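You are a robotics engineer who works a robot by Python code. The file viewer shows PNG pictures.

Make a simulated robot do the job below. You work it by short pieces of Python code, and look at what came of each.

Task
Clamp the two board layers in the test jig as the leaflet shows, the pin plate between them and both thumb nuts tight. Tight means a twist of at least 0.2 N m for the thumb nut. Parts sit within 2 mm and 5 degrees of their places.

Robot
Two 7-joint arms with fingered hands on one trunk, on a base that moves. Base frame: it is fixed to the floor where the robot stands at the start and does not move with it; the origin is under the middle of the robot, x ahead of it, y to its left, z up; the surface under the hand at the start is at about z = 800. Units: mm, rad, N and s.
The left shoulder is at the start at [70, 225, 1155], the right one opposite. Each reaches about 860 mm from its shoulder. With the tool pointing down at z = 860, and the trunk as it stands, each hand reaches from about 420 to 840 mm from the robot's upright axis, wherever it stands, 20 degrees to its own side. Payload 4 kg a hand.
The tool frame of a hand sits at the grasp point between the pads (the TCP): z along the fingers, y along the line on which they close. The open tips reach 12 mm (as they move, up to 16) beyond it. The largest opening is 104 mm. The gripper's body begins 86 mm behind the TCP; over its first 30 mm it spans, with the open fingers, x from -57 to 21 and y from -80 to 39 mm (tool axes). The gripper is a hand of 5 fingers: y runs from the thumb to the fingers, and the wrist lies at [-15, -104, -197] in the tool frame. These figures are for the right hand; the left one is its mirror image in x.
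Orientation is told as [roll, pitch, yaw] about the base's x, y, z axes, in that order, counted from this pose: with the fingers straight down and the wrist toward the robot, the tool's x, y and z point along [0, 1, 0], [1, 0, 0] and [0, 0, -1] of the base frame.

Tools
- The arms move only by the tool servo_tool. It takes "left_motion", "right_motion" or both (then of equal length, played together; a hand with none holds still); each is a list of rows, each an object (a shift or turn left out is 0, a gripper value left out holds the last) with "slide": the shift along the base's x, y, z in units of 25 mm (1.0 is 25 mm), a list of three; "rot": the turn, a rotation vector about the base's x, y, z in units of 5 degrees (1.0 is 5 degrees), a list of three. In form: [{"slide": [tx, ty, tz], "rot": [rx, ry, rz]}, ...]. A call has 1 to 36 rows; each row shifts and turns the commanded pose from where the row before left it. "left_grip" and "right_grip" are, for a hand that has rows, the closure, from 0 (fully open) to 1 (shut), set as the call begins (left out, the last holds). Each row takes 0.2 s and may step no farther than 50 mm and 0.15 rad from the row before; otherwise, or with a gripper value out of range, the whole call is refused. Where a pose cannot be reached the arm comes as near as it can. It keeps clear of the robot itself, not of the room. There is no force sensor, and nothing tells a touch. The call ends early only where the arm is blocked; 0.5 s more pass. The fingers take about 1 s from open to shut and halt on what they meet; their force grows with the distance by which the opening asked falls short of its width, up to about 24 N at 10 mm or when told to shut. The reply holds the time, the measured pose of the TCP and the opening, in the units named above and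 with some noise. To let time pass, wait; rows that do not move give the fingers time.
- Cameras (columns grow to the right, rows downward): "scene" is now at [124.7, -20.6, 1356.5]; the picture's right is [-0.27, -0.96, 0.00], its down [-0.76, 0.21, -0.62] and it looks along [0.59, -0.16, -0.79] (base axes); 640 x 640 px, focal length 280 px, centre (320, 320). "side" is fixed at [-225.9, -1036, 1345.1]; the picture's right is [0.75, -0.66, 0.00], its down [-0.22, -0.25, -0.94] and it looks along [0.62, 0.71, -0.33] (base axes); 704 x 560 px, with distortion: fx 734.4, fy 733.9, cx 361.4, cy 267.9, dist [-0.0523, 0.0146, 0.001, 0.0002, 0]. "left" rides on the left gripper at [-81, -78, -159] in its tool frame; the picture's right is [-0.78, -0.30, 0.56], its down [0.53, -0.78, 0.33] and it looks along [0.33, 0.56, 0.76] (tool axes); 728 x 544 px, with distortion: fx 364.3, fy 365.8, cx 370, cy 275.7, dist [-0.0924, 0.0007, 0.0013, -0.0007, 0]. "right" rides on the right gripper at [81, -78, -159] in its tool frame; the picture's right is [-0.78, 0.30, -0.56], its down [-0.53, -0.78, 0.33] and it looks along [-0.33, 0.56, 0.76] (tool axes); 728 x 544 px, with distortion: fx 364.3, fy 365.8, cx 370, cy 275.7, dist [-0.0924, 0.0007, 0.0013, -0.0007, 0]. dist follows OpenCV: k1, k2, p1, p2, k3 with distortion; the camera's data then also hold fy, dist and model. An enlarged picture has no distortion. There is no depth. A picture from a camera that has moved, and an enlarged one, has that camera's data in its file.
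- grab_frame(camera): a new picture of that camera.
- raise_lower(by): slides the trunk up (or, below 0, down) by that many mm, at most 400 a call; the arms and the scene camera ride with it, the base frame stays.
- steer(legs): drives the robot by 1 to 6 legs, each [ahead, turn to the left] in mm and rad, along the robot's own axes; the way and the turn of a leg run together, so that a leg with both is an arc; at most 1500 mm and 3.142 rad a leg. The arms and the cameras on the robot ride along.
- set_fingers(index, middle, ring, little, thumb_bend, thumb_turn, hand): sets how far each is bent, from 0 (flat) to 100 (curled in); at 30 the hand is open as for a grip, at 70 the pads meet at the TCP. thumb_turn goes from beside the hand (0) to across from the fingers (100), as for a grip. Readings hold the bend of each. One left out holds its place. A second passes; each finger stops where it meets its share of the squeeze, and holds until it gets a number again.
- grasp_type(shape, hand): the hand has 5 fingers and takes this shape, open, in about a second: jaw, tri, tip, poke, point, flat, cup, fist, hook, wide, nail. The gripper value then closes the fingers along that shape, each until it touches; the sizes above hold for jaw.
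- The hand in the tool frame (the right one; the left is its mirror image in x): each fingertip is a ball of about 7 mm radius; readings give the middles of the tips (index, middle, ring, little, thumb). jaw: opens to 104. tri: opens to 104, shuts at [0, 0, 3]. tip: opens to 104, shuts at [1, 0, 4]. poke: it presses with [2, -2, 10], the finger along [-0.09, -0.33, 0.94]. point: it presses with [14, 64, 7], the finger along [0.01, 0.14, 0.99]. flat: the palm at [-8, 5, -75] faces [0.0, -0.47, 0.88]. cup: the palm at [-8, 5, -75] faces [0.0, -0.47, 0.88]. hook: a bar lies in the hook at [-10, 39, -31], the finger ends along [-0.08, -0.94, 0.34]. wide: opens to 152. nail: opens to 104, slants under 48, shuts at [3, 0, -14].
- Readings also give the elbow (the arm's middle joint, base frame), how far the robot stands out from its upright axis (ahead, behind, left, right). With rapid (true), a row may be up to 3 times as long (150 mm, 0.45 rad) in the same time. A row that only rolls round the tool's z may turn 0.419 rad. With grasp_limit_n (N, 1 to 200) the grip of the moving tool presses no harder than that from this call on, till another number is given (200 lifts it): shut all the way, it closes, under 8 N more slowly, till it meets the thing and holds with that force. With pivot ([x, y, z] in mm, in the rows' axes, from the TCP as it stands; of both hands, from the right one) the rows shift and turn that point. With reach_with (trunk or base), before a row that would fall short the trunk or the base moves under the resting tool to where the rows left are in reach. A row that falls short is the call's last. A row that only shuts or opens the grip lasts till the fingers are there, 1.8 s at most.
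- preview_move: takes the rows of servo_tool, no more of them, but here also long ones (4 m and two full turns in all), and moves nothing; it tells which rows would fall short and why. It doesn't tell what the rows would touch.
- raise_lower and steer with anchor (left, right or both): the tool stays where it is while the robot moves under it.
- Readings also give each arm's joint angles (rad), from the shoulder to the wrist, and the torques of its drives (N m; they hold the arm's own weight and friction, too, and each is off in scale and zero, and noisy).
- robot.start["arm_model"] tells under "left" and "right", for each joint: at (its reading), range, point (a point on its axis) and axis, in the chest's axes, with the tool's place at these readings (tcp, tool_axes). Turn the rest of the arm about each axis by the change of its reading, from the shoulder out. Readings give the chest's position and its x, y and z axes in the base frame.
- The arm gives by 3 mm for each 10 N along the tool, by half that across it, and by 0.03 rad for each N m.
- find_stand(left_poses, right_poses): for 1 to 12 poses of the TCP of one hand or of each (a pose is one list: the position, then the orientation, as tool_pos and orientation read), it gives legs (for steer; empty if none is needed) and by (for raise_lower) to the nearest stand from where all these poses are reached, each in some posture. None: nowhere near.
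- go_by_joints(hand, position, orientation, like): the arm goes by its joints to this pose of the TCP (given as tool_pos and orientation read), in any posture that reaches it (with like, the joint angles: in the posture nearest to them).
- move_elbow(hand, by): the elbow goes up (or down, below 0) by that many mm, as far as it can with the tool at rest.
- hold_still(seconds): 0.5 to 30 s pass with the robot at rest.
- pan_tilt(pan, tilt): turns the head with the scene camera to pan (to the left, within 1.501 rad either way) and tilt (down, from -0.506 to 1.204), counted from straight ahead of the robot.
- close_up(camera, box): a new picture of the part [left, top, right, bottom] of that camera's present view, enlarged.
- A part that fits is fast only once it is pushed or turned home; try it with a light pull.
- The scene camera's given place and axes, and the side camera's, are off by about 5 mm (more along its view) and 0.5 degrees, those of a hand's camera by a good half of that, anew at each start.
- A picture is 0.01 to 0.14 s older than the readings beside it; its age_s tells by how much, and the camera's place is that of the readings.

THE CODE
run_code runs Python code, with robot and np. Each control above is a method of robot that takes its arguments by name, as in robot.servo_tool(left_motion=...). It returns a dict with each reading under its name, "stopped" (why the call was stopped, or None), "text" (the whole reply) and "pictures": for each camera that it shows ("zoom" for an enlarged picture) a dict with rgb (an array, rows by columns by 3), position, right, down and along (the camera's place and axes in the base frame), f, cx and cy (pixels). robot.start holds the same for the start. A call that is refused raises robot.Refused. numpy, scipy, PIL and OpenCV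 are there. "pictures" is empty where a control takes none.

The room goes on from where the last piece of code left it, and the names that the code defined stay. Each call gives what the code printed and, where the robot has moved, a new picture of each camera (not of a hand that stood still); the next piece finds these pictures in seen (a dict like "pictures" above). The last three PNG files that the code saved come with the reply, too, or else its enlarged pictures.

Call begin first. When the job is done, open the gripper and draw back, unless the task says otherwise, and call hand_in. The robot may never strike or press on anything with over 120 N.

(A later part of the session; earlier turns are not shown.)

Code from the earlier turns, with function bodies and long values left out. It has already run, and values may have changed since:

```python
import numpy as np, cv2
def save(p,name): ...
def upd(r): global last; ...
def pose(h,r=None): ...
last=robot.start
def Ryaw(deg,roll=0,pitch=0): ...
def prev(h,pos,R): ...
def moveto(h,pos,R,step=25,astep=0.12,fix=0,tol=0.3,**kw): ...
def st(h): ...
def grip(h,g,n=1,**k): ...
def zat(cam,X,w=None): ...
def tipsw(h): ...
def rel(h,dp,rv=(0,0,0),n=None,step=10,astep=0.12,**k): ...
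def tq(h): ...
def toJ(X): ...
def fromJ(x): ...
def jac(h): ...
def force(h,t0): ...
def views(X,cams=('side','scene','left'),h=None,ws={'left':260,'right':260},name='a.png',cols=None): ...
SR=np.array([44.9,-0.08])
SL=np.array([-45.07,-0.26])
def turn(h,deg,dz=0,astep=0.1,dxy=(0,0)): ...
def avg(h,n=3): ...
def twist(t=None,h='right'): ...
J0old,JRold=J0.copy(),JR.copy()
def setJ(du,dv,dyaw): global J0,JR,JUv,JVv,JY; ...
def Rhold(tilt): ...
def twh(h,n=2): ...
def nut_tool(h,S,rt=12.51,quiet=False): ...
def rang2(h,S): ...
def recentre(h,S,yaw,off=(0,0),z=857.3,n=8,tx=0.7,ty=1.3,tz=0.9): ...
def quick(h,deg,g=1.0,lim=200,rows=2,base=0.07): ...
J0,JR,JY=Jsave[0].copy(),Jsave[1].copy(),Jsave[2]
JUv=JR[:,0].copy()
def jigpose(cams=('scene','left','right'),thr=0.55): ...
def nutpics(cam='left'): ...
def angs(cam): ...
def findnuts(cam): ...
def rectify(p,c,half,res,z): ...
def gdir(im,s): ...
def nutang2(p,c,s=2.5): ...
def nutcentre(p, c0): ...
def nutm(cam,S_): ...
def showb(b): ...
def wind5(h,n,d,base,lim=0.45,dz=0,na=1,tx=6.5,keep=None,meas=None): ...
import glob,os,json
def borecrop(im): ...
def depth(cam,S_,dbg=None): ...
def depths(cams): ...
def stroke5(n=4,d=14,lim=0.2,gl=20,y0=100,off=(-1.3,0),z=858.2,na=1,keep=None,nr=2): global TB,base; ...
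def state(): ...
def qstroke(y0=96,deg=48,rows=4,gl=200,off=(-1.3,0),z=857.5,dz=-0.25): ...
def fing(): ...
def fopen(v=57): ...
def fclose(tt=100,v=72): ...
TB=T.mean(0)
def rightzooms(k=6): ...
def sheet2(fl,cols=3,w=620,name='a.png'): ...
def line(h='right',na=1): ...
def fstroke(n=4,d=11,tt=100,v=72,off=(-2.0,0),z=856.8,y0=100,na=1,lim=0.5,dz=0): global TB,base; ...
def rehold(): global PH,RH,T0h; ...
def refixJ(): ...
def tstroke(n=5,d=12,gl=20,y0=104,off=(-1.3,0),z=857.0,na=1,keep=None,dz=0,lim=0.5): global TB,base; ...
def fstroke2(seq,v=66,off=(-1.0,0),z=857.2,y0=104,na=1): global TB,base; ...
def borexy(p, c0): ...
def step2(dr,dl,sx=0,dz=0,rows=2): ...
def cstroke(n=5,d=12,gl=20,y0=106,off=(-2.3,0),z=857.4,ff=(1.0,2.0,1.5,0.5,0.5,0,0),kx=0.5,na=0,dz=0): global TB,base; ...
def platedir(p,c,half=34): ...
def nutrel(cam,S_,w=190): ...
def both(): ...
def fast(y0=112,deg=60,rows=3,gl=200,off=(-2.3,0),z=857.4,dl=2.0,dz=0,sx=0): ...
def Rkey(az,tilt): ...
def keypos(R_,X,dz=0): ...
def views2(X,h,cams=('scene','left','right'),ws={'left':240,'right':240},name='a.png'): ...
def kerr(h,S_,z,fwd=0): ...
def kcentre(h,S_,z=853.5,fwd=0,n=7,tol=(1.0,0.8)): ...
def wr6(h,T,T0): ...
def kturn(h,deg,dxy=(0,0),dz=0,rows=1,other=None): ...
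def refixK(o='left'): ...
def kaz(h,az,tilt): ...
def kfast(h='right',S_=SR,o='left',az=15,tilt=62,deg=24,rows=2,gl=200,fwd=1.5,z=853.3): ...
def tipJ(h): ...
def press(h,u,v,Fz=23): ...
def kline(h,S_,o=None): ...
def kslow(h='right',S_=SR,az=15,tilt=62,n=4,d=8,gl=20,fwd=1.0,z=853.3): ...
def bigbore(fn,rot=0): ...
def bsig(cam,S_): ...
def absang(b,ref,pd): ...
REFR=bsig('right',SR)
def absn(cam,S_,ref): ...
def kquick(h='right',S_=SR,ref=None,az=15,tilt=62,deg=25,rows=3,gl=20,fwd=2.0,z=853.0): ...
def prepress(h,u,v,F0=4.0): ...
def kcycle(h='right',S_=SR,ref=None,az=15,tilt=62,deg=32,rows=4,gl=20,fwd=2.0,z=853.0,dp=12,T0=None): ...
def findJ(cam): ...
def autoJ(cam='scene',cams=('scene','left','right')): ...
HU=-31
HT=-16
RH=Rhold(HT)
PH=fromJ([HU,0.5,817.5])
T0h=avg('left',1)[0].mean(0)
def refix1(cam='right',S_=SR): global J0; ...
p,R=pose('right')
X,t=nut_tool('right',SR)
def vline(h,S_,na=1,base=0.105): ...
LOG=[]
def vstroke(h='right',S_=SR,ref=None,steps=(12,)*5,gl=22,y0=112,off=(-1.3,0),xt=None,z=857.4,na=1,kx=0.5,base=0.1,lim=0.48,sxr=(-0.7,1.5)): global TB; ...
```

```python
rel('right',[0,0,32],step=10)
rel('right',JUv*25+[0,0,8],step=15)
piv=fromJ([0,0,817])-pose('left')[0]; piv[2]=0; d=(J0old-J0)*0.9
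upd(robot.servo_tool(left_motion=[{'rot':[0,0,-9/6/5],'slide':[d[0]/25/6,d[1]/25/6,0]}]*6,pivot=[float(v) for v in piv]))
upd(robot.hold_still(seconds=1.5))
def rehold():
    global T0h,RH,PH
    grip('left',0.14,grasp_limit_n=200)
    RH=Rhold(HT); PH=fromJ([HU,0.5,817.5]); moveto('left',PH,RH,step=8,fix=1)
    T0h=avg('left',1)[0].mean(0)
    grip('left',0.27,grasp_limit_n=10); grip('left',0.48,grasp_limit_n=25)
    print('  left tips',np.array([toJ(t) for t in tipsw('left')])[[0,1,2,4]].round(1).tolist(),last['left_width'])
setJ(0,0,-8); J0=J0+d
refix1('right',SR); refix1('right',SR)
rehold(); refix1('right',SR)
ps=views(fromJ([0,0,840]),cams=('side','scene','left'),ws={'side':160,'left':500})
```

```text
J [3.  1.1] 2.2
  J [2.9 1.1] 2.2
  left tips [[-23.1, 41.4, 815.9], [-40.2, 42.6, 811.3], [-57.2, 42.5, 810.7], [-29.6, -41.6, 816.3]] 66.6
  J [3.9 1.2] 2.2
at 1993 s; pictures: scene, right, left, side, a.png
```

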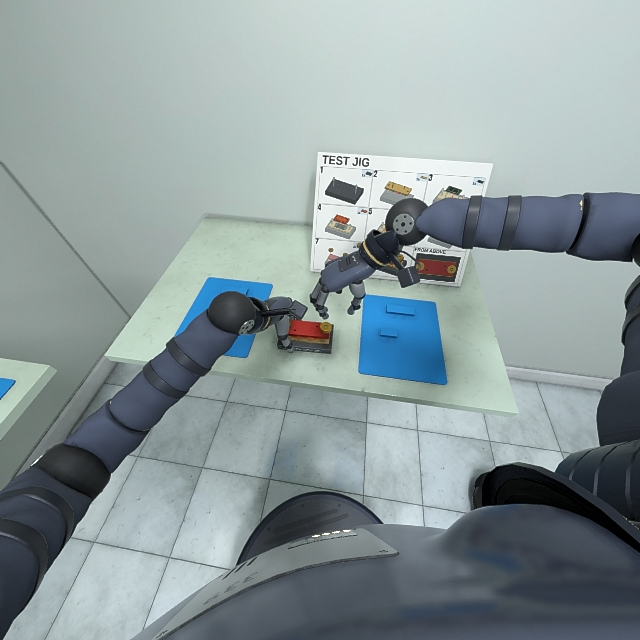

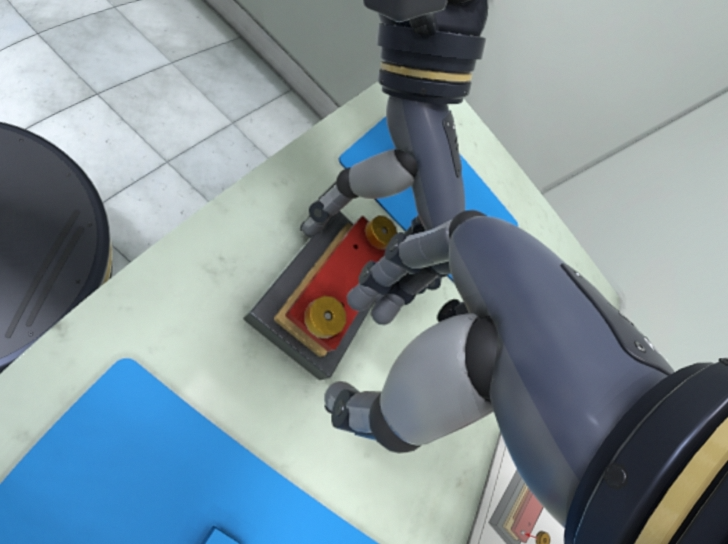

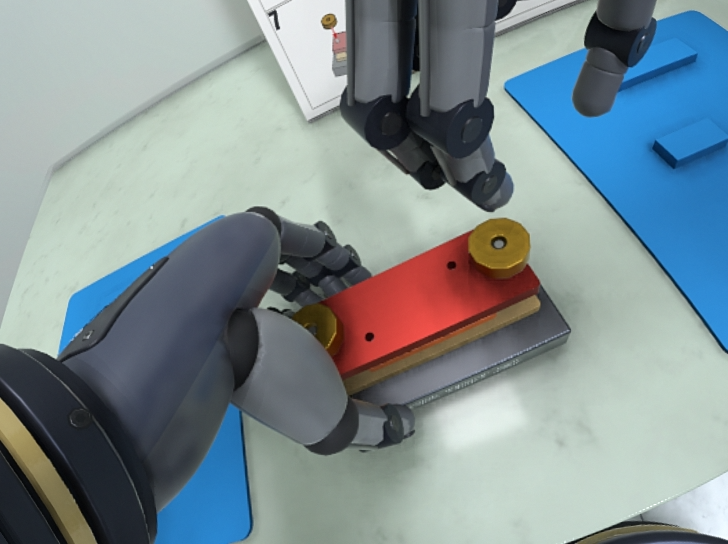

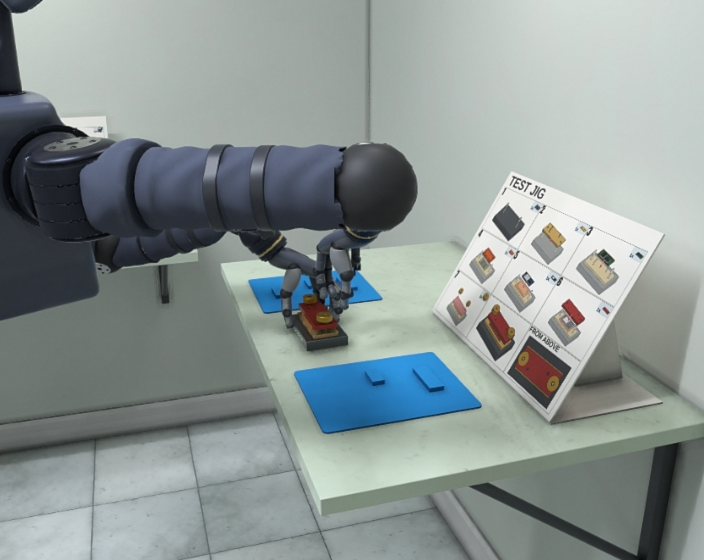

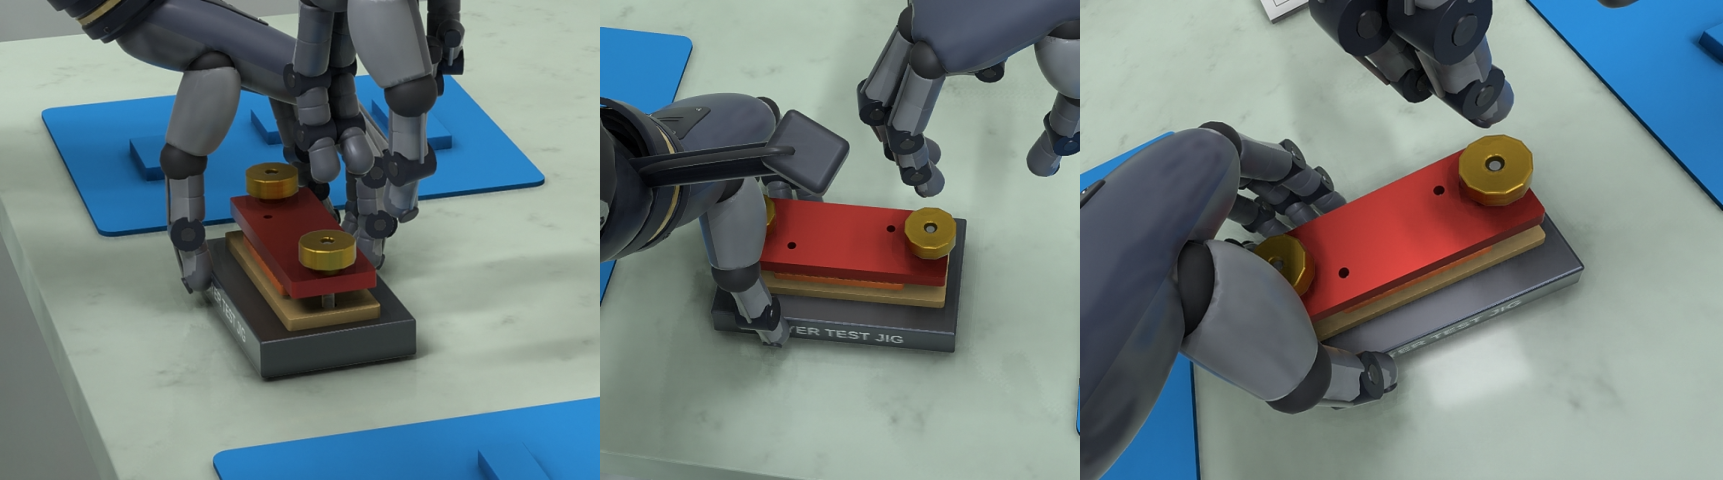

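```python
def vstroke(h='right',S_=SR,ref=None,steps=(12,)*5,gl=22,y0=112,off=(-1.3,0),xt=None,z=857.2,na=1,kx=0.5,base=0.1,lim=0.48,sxr=(-0.7,1.5)):
    global TB
    xt=off[0] if xt is None else xt
    grip(h,0.62,grasp_limit_n=200); recentre(h,S_,y0,off=off,z=z,tz=0.7,tx=0.8); grip(h,0.68)
    A0,sc0,b0=absn(h,S_,ref); TB=np.vstack([tq(h)[None],avg(h,1)[0]]).mean(0); b_=twist(TB,h)
    grip(h,1.0,grasp_limit_n=gl); ts,t,s,bad=vline(h,S_,0,base); TS=[]
    for i,d in enumerate(steps):
        if bad: break
        p,R=pose(h); sx=float(np.clip(kx*(t[0]-xt),*sxr)) if (s>0.45 and i>0) else 0
        dz=-0.6*(p[2]-z) if p[2]>z+0.5 else 0
        r=turn(h,-d,dz,astep=0.145,dxy=R[:2,0]*sx)
        ts,t,s,bad=vline(h,S_,na,base); TS.append(ts); bad=bad or bool(r['stopped']) or np.mean(ts)>lim
    grip(h,0.62); b2=twh(h,1); refix1(h,S_); A1,sc1,b1=absn(h,S_,ref); dd=depth(h,S_)[0]
    print('  open %.3f %.3f | angle %.1f %s -> %.1f %s depth %.2f'%(b_,b2,A0,sc0,A1,sc1,dd)); LOG.append((h,A0,A1,dd,TS,b_,b2)); save(np.hstack([b0['im'],b1['im']]),'a.png'); return A0,A1
def over(h,S_,yaw,x=-1.3):
    moveto(h,fromJ([S_[0],S_[1]+.6,890]),Ryaw(yaw),step=15,fix=1)
    p,R=pose(h); X,t=nut_tool(h,S_,quiet=True); rel(h,np.r_[R[:2,:2]@(t[:2]-[x,0]),868-p[2]],step=12)
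over('right',SR,108)
vstroke(ref=REFR,off=(-1.0,0),xt=-3.5,y0=108,z=857.0)
```

```text
centred after 4 nut in tool [-1.4  0.1 -0.5] z 857.2
  yaw  107.7 z 856.8 tw [0.01] F [0.8 0.3] nut   2.9 (0.54,0.62) plate  0.1 @[-2.1  0.1] w 14.8 tips [[9.9, 13.6, 3.4], [-8.3, 14.9, 3.4], [0.8, -17.8, 3.2]]
  yaw   96.3 z 857.1 tw [-0.03  0.11] F [-2.8  1.9] nut   2.9 (0.59,0.68) plate  0.1 @[-2.4 -1.4] w 14.0 tips [[7.9, 12.7, 3.7], [-7.2, 16.4, 4.5], [-2.0, -17.4, 2.4]]
  yaw   84.6 z 857.6 tw [0.25 0.18] F [-4.8  1.9] nut   1.9 (0.56,0.65) plate -0.0 @[-1.5 -1. ] w 14.0 tips [[8.9, 11.0, 3.8], [-8.1, 15.3, 3.7], [-2.3, -16.7, 1.9]]
  yaw   72.4 z 857.7 tw [0.15 0.06] F [-4.7 -7.4] nut   6.9 (0.34,0.55) plate  1.8 @[-3.8 -3.3] w 6.5 tips [[10.2, 7.8, 4.2], [-8.1, 9.4, 3.5], [12.5, 0.3, -2.1]]
  J [ 4.7 -0.9] 4.3
  open 0.067 0.137 | angle -26.9 [0.74 0.16] -> -26.6 [0.22 0.17] depth 1.42
at 2007 s; pictures: scene, right, side, a.png
```

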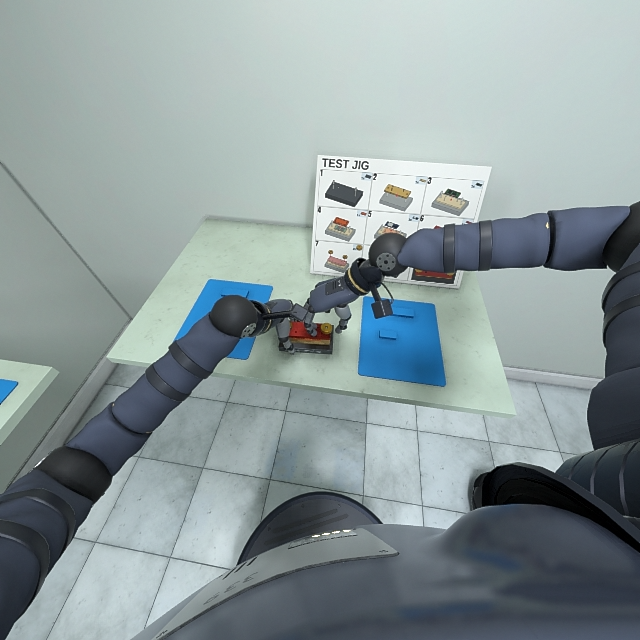

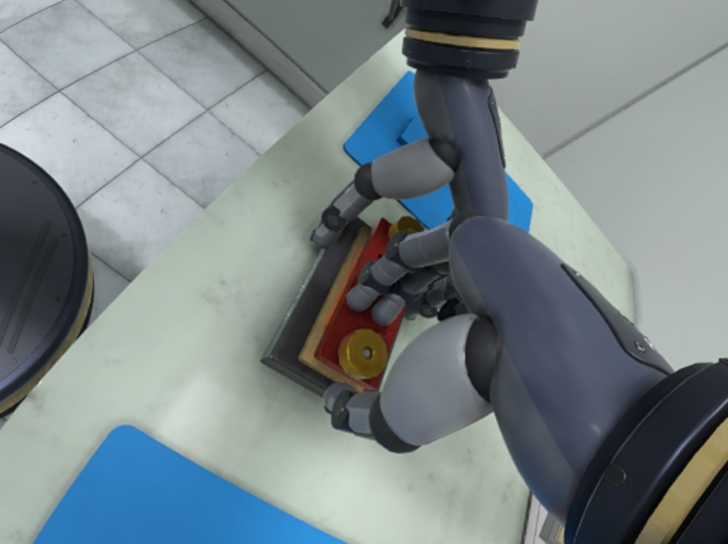

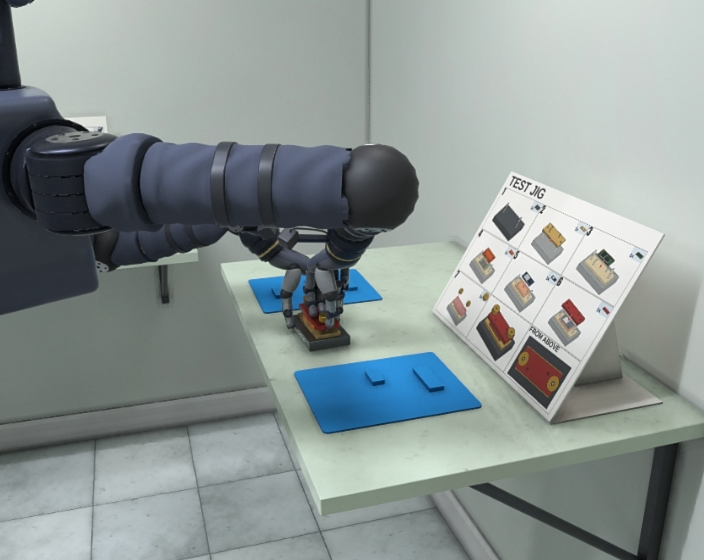

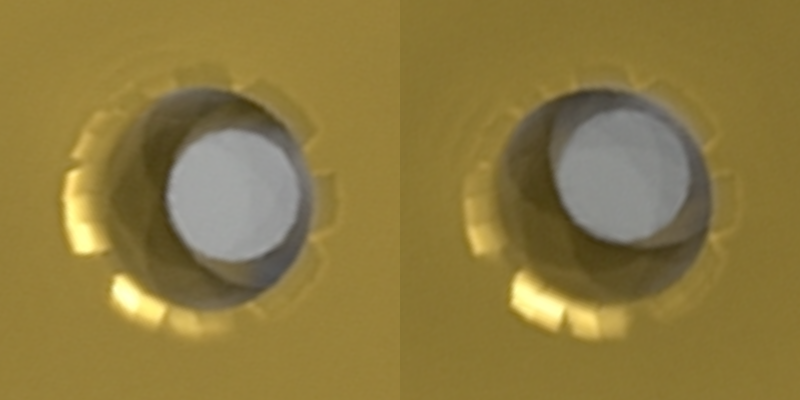

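```python
rel('right',[0,0,35],step=10)
moveto('right',fromJ([125,0,930]),Ryaw(60),step=20)
grip('left',0.1,grasp_limit_n=200)
p,R=pose('left'); rel('left',-R[:,2]*85,step=15)
moveto('left',fromJ([-125,0,930]),Ryaw(-40),step=20)
upd(robot.grasp_type(shape='tri',hand='left')); grip('left',0.62)
print(prev('left',fromJ([-125,0,930]),Ryaw(-150))[:200])
turn('left',-50,astep=0.14); st('left'); print(last['left_elbow'])
print(prev('left',fromJ([-45,0,858]),Ryaw(-150))[:300])
moveto('right',fromJ([125,0,930]),Ryaw(JY),step=20); grip('right',0.1); st('right')
autoJ()
RHr=Rhold(18); PHr=fromJ([44,0.5,817.3])
for y in (-70,-80,-90,-120,-150):
    cl=fromJ([-45,0,857.5])+Ryaw(y)@[-81,-78,-159]; cr=PHr+RHr@[81,-78,-159]; print(y,np.linalg.norm(cr-cl).round(0),toJ(cl).round(0),toJ(cr).round(0))
```

```text
every row is in reach
left fingertips at the last pose, as now bent (base frame): [[517.0, 14.0, 926.0], [526.0, -2.0, 926.0], [562.0, 1.0, 985.0], [569.0, -8.0, 992.0], [568.0, 33.0, 927.0]]
left [543.9  19.2 928.6] [ -0.115  -0.286 -90.126] w 39.4 q [ 1.054  0.351 -0.85   1.482  1.415 -1.487 -0.674] t 2018.6
[353.3, 324.2, 1011.2]
every row is in reach
left fingertips at the last pose, as now bent (base frame): [[487.0, -62.0, 855.0], [497.0, -77.0, 855.0], [534.0, -75.0, 914.0], [541.0, -84.0, 921.0], [539.0, -42.0, 856.0]]
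right [ 460.2 -216.   928.8] [  0.057  -0.115 -19.595] w 93.6 q [ 1.785  0.97  -1.92   2.332  0.895 -1.473  1.787] t 2022.3
   scene [(array([-44.7,  -1.2]), 0.85), (array([45.3, -1.5]), 0.86)]
J [501.117 -98.166   0.   ] -19.83956756992108 moved 4.106939475259401 3.9904324300789185
   scene [516.6 -55.9] 0.82 ang -14.8 [ 486.5 -140.8] 0.82 ang 4.2
   left [516.7 -55. ] 0.75 ang 13.6 [ 486.7 -139.3] 0.75 ang 1.4
   right [516.8 -54.4] 0.7 ang 12.7 [ 486.6 -139.9] 0.79 ang 4.6
J [501.031 -97.408   0.   ] -19.624644825256844 moved 3.8911207156846683 4.205355174743154
-70 81.0 [ -53. -112. 1016.] [ 16. -78. 994.]
-80 97.0 [ -73. -109. 1016.] [ 16. -78. 994.]
-90 113.0 [ -91. -102. 1016.] [ 16. -78. 994.]
-120 155.0 [-136.  -66. 1016.] [ 16. -78. 994.]
-150 187.0 [-157.  -11. 1016.] [ 16. -78. 994.]
at 2022 s; pictures: scene, right, left, side, 6254_zoom.png, 6256_zoom.png, 6258_zoom.png
```

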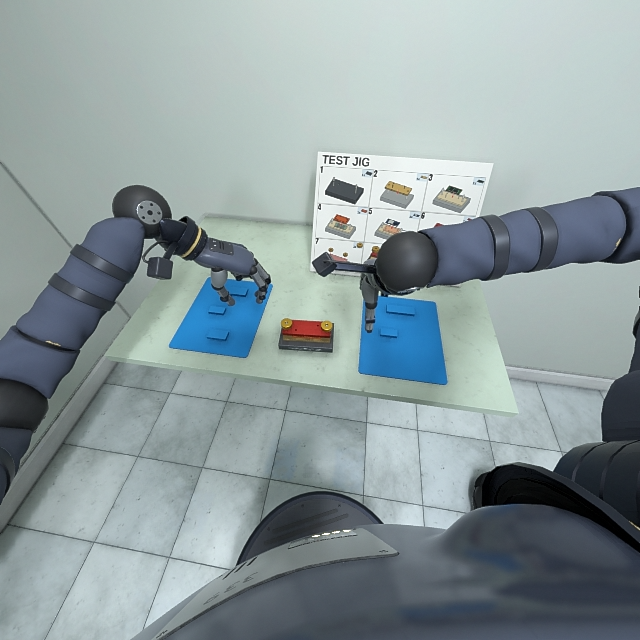

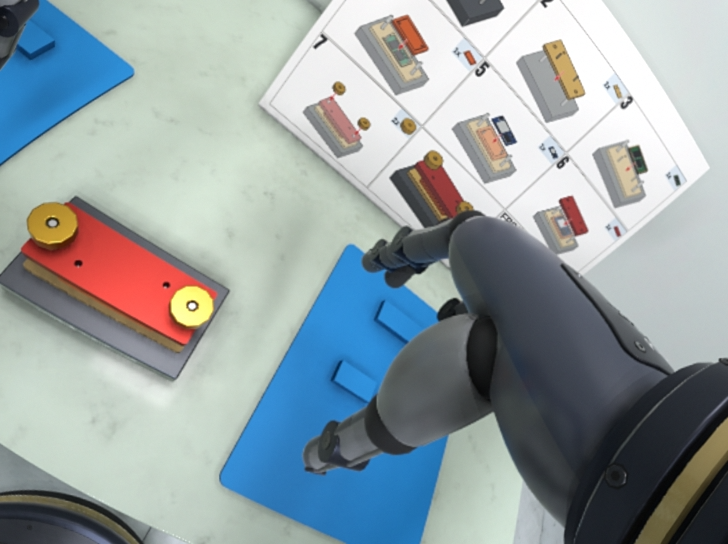

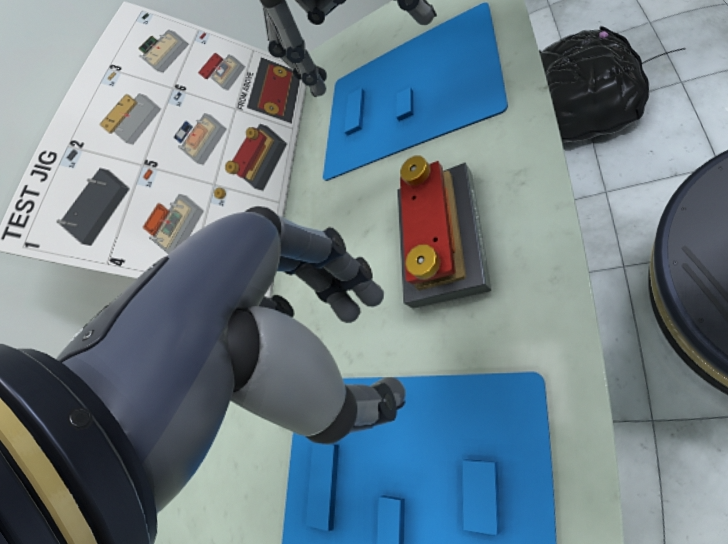

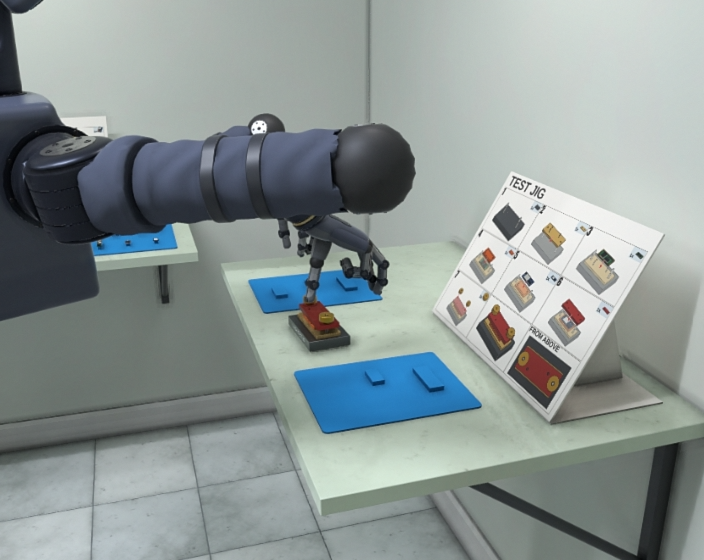

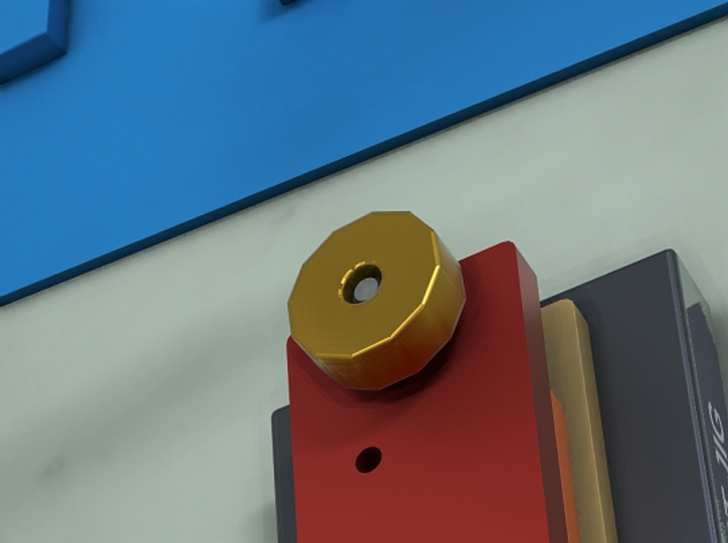

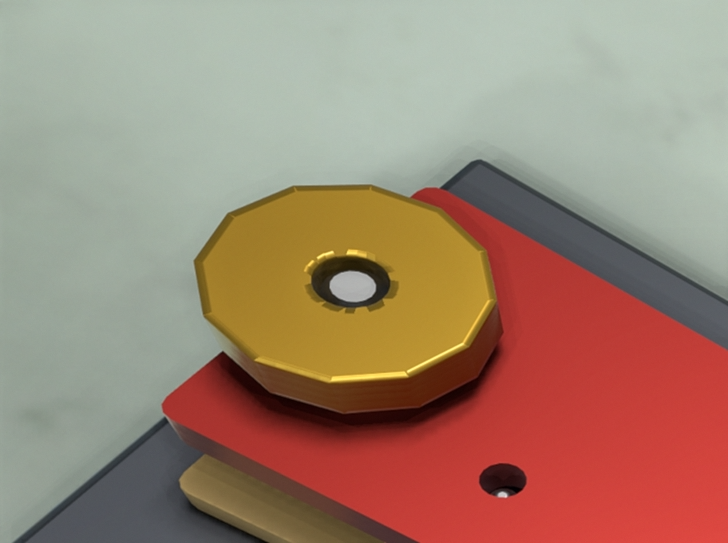

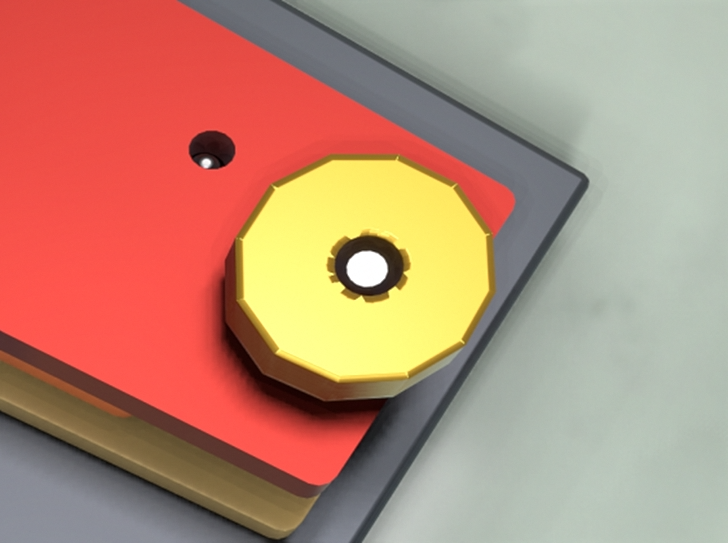

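```python
print('R',absn('right',SR,REFR)[:2],depth('right',SR)[0],depth('left',SR)[0],'L',nutrel('left',SL)[0],depth('left',SL)[0],depth('right',SL)[0])
moveto('right',PHr-RHr[:,2]*80,RHr,step=20,fix=1)
moveto('right',PHr-RHr[:,2]*24,RHr,step=12,fix=1)
tw_=np.array([toJ(t) for t in tipsw('right')]); print(tw_.round(1)); st('right')
assert tw_[0][1]>47 and tw_[1][1]>47 and tw_[4][1]<-47
moveto('right',PHr,RHr,step=8,fix=1)
T0r=avg('right',1)[0].mean(0)
grip('right',0.27,grasp_limit_n=10); grip('right',0.48,grasp_limit_n=25)
print(np.array([toJ(t) for t in tipsw('right')]).round(1),last['right_width'],force('right',T0r).round(1))
refix1('left',SL)
moveto('left',fromJ([-80,0,905]),Ryaw(-84),step=20)
over('left',SL,-84)
REFL=bsig('left',SL); print(REFL['a'],nutrel('left',SL)[:2]); st('left')
ps=views(fromJ([0,0,860]),cams=('side','scene','right'),h='left',ws={'side':160,'right':500})
```

```text
R (np.float64(-26.63201904296875), array([0.58, 0.37], dtype=float32)) 1.375439095288003 1.34435581197637 L 14.174521827697795 1.3463382853040209 1.294331119966392
[[ 42.4  55.1 840.2]
 [ 59.1  55.5 834.7]
 [ 93.1  -6.  886.2]
 [106.   -6.3 889. ]
 [ 53.1 -53.4 838.1]]
right [ 484.7 -147.5  841.5] [ 17.762   0.    -19.194] w 93.6 q [ 1.449  0.888 -1.916  2.213  0.485 -1.197  2.089] t 2026.0
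[[ 34.3  42.1 817.7]
 [ 51.2  41.9 812.2]
 [ 86.5  -7.4 867.9]
 [ 97.9  -7.6 870.9]
 [ 43.4 -40.9 815.4]] 66.5 [-0.  -0.8  0.8]
  J [ 4.  -0.3] 4.3
14.022733 (np.float64(13.850683593750041), np.float64(0.09999999999995701))
left [518.8 -56.5 868.2] [  0.      0.229 -83.824] w 39.4 q [ 0.951  0.232 -0.96   1.506  1.201 -1.325 -0.482] t 2034.6
at 2035 s; pictures: scene, right, left, side, a.png
```

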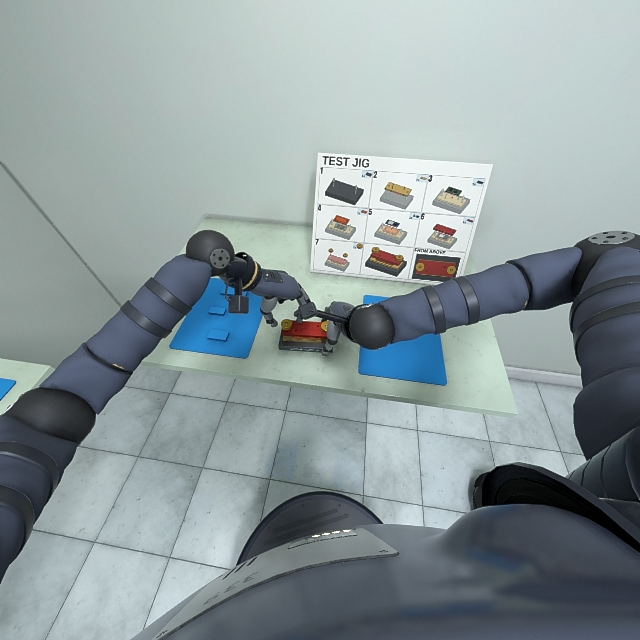

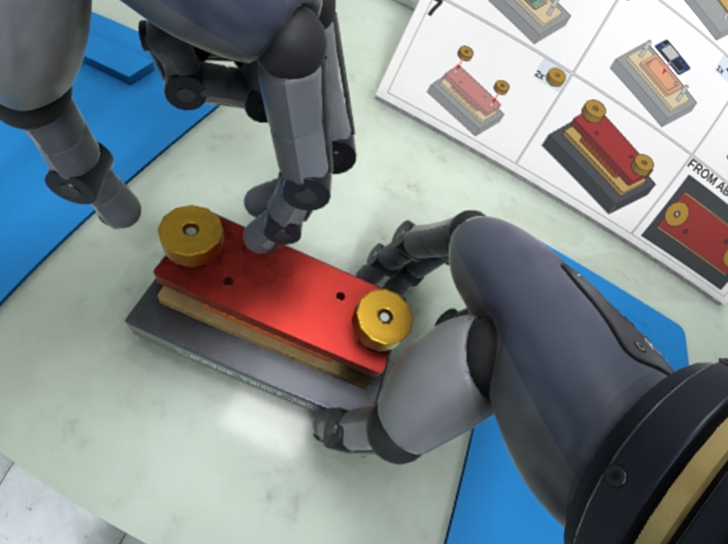

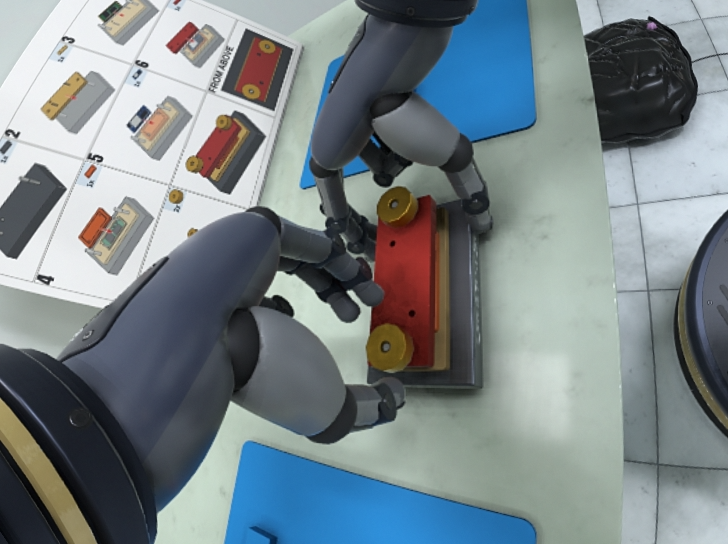

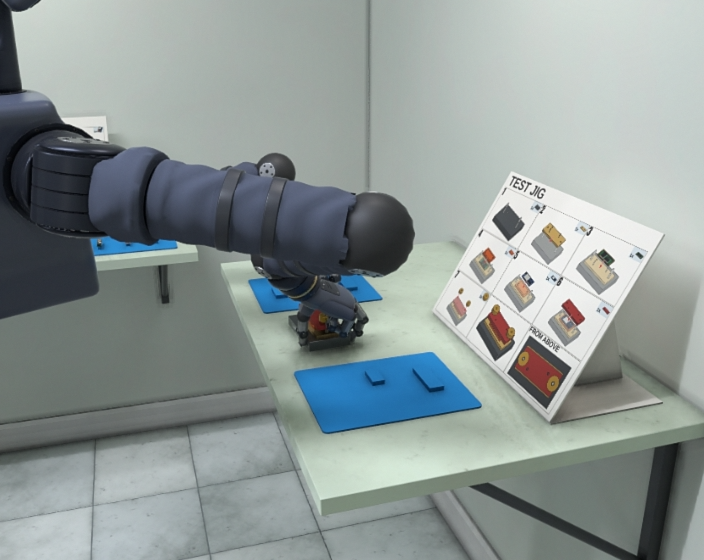

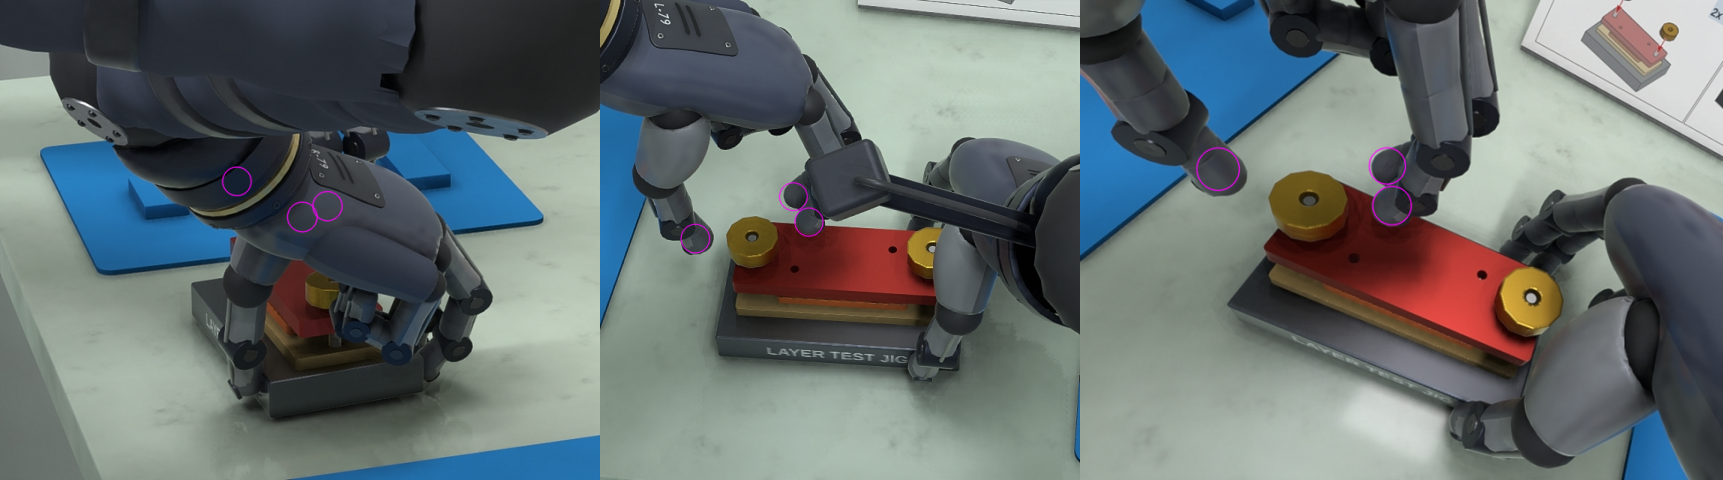

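```python
def vstroke2(h='left',S_=SL,ref=None,steps=(12,)*5,gl=20,y0=-84,off=(0,0),xt=None,z=857.0,na=1,kx=0.4,base=-0.03,lim=0.48,sxr=(-0.8,0.8),ff=(0.8,1.4,1.0,0.4,0,0,0)):
    global TB
    o='left' if h=='right' else 'right'; xt=off[0] if xt is None else xt
    grip(h,0.62,grasp_limit_n=200); recentre(h,S_,y0,off=off,z=z,tz=0.7,tx=0.8); grip(h,0.68)
    A0,sc0,b0=absn(h,S_,ref); pd0=nutrel(h,S_,w=160)[1]; TB=np.vstack([tq(h)[None],avg(h,2)[0]]).mean(0); b_=twist(TB,h)
    grip(h,1.0,grasp_limit_n=gl); ts,t,s,bad=vline(h,S_,0,base); TS=[]; tot=0
    for i,d in enumerate(steps):
        if bad: break
        p,R=pose(h); sx=float(np.clip(kx*(t[0]-xt),*sxr)) if (s>0.45 and i>0) else 0
        dz=-0.6*(p[2]-z) if p[2]>z+0.5 else 0; dl=float(np.clip(ff[i]-0.6*(PD-pd0),-1,2.5)); tot+=dl
        sl=[float(v) for v in (R[:,0]*sx+[0,0,dz])/50]
        r=upd(robot.servo_tool(**{h+'_motion':[{'rot':[0,0,-d/10],'slide':sl}]*2,o+'_motion':[{'rot':[0,0,dl/10]}]*2}))
        ts,t,s,bad=vline(h,S_,na,base); TS.append(ts); bad=bad or bool(r['stopped']) or np.mean(ts)>lim
    upd(robot.servo_tool(**{h+'_motion':[{'slide':[0,0,0]}]*2,o+'_motion':[{'rot':[0,0,-tot/10]}]*2,h+'_grip':0.62}))
    b2=twh(h,2); refix1(h,S_); A1,sc1,b1=absn(h,S_,ref); dd=depth(h,S_)[0]
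    print('  counter %.1f open %.3f %.3f | angle %.1f %s -> %.1f %s depth %.2f'%(tot,b_,b2,A0,sc0,A1,sc1,dd)); LOG.append((h,A0,A1,dd,TS,b_,b2)); save(np.hstack([b0['im'],b1['im']]),'a.png'); return A0,A1
def vline(h,S_,na=1,base=0.105):
    global PD
    Ts=[tq(h)]+(list(avg(h,na)[0]) if na else []); ts=[twist(T,h)-base for T in Ts]; T=np.mean(Ts,0); p,R=pose(h)
    F=np.linalg.lstsq(jac(h)[:3].T[4:6]@R[:,:2],T[4:6]-TB[4:6],rcond=None)[0]
    a,pd,c,s,q=nutrel(h,S_,w=160); t=R.T@(fromJ([c[0],c[1],857.7])-p); tp=np.array(last[h+'_fingertips'])[[0,1,4]]; PD=pd
    print(f'  yaw {np.degrees(last[h+"_orientation"][2]):6.1f} z {last[h+"_tool_pos"][2]} tw {np.round(ts,2)} F {F.round(1)} nut {a:5.1f} ({s:.2f},{q:.2f}) plate {pd:4.1f} @{t[:2].round(1)} w {last[h+"_width"]} tips {tp.round(1).tolist()}')
    bad=tp[:2,1].min()<9 or tp[2][1]>-12.5 or last[h+'_tool_pos'][2]>860.5 or abs(tp[2][0])>7
    return ts,t,s,bad
vstroke2(ref=REFL)
```

```text
centred after 7 nut in tool [-0.  -0.8 -1.5] z 856.2
  yaw  -83.8 z 857.6 tw [0.02] F [-2.2 -8.5] nut  14.7 (0.73,0.68) plate -0.6 @[ 1.  -2.4] w 13.5 tips [[-10.0, 11.5, 5.6], [9.2, 11.9, 5.7], [-0.2, -25.0, 3.1]]
  yaw  -95.6 z 855.9 tw [-0.05 -0.02] F [ 0.  -3.5] nut  14.4 (0.37,0.56) plate -0.2 @[ 1.5 -4.3] w 2.0 tips [[-9.4, 4.8, 5.7], [9.6, 6.4, 5.7], [2.0, -16.8, 1.8]]
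  J [ 2.7 -0.5] 4.5
  counter 1.0 open -0.054 -0.046 | angle 14.3 [0.94 0.15] -> 14.4 [0.83 0.27] depth 1.53
at 2046 s; pictures: scene, left, side, a.png
```

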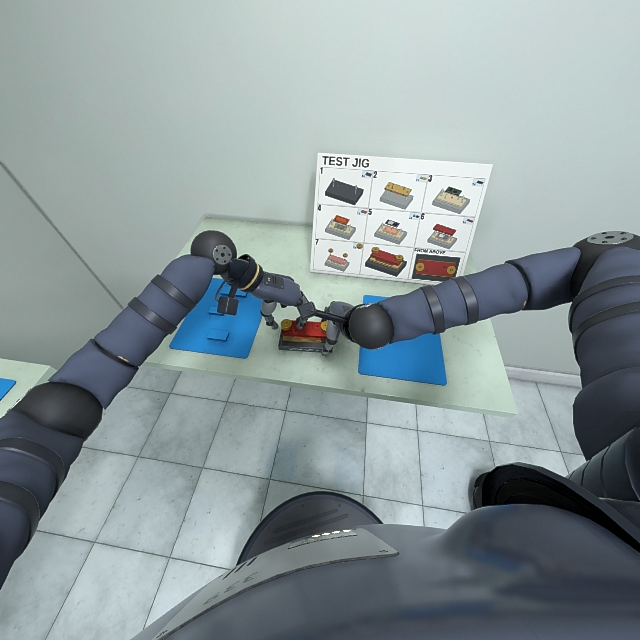

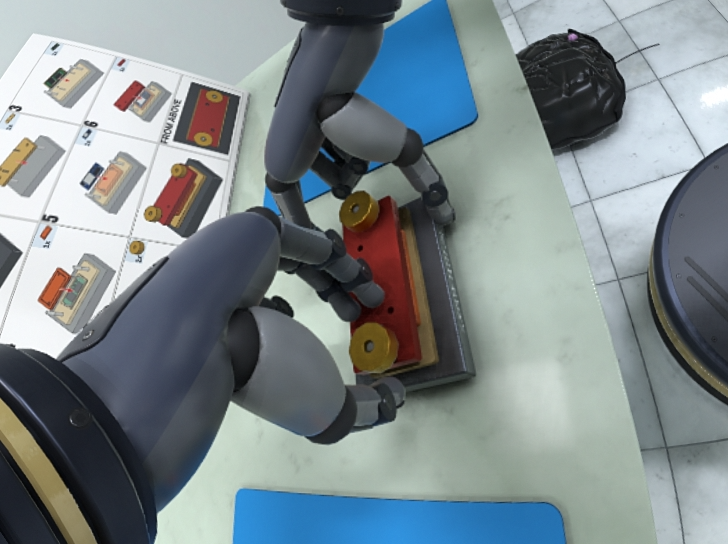

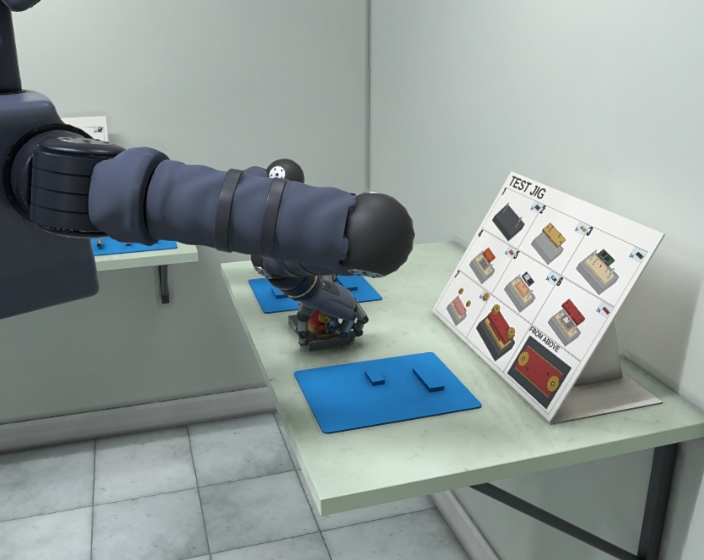

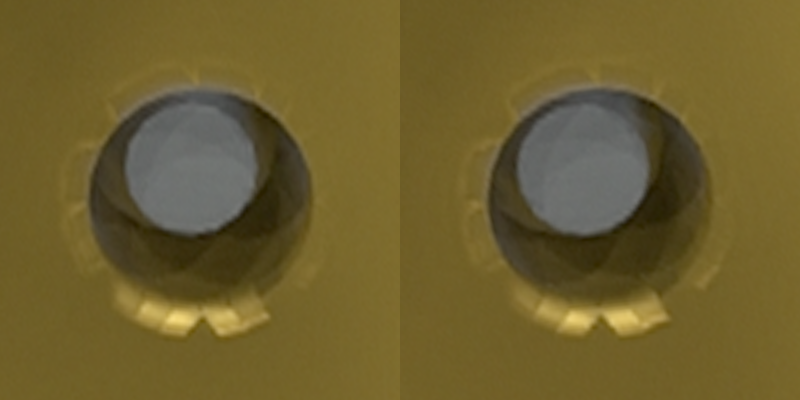

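```python
def camzooms(cam,k=6):
    allf=sorted(glob.glob('pics/*.png'),key=lambda s:int(os.path.basename(s).split('_')[0])); nm=[os.path.basename(s) for s in allf]
    return [s for i,s in enumerate(allf) if 'zoom' in s and i>0 and cam in nm[i-1]][-k:]
sheet2(camzooms('left',7)[:3],name='b.png')
for k in range(2): nut_tool('left',SL)
print(last['left_tool_pos'])
ps=views(fromJ([-45,0,853]),cams=('scene','right','left'),h='left',ws={'left':200,'right':200})
```

```text
nut in tool [-0.7 -2.6 -1.1] by size [-0.9 -2.8 -1.5] sc 0.75 r 12.54 yaw -95.6
   nut in tool [-0.7 -2.6 -1.1] by size [-0.9 -2.8 -1.5] sc 0.75 r 12.54 yaw -95.6
[515.8, -57.8, 856.6]
at 2046 s; pictures: b.png, a.png
```

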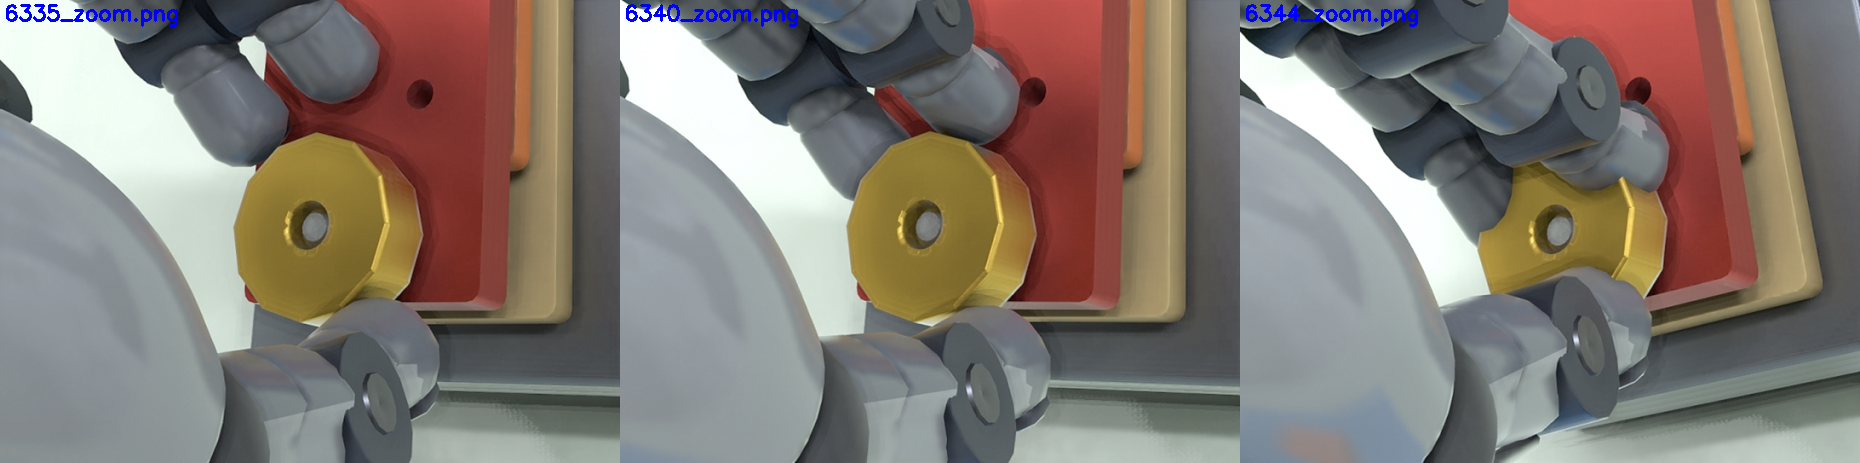

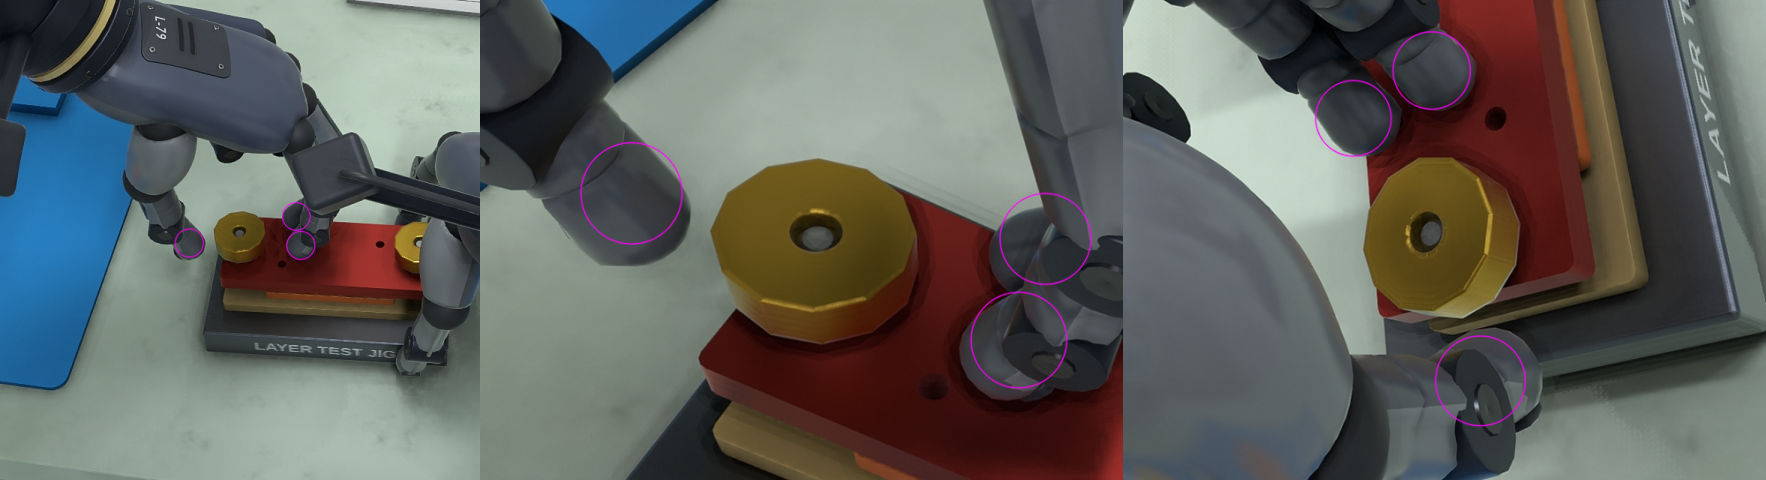

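```python
rel('left',[0,0,2.5],n=1)
vstroke2(ref=REFL,z=859.0,y0=-86)
sheet2(camzooms('left',10)[:6],name='b.png')
```

```text
centred after 5 nut in tool [-0.8  0.1  1.5] z 859.2
  yaw  -86.3 z 859.2 tw [0.02] F [-0.3  1.4] nut -14.9 (0.56,0.64) plate -0.5 @[0.6 2.1] w 17.1 tips [[-9.1, 15.7, 3.6], [9.2, 15.8, 3.8], [1.3, -16.6, 3.2]]
  yaw  -98.0 z 858.9 tw [ 0.03 -0.03] F [-3.5  0.9] nut -14.9 (0.49,0.63) plate -0.3 @[-0.1 -1.2] w 16.1 tips [[-8.9, 14.0, 4.1], [10.0, 13.9, 4.4], [-2.2, -16.1, 3.3]]
  yaw -109.8 z 858.9 tw [0.23 0.19] F [-7.2  3.1] nut  14.4 (0.44,0.60) plate  0.1 @[-2.6  0.1] w 16.2 tips [[-9.8, 15.1, 4.4], [9.6, 14.0, 4.1], [-2.9, -16.1, 3.1]]
  yaw -121.5 z 858.8 tw [0.38 0.29] F [-7.   4.2] nut  10.2 (0.49,0.65) plate  0.7 @[-2.1  0.9] w 16.0 tips [[-9.1, 15.7, 3.6], [10.0, 12.0, 3.1], [-2.9, -16.1, 3.1]]
  yaw -133.5 z 858.1 tw [0.37 0.34] F [-7.9  4.5] nut  -3.2 (0.50,0.69) plate  0.6 @[-1.4 -1.9] w 14.9 tips [[-9.1, 15.7, 3.6], [10.0, 13.2, 4.1], [-0.6, -16.1, 2.9]]
  yaw -146.3 z 860.2 tw [0.04 0.02] F [-8.4 -5.4] nut  -9.2 (0.48,0.60) plate  2.2 @[-5.3 -4.5] w 5.7 tips [[-10.0, 11.8, 3.7], [8.1, 10.5, 3.8], [9.9, 3.6, -3.7]]
  J [3.  1.4] 6.6
  counter 2.6 open -0.037 -0.017 | angle 14.5 [0.95 0.15] -> -8.6 [0.28 0.14] depth 1.43
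at 2062 s; pictures: scene, left, side, a.png, b.png
```

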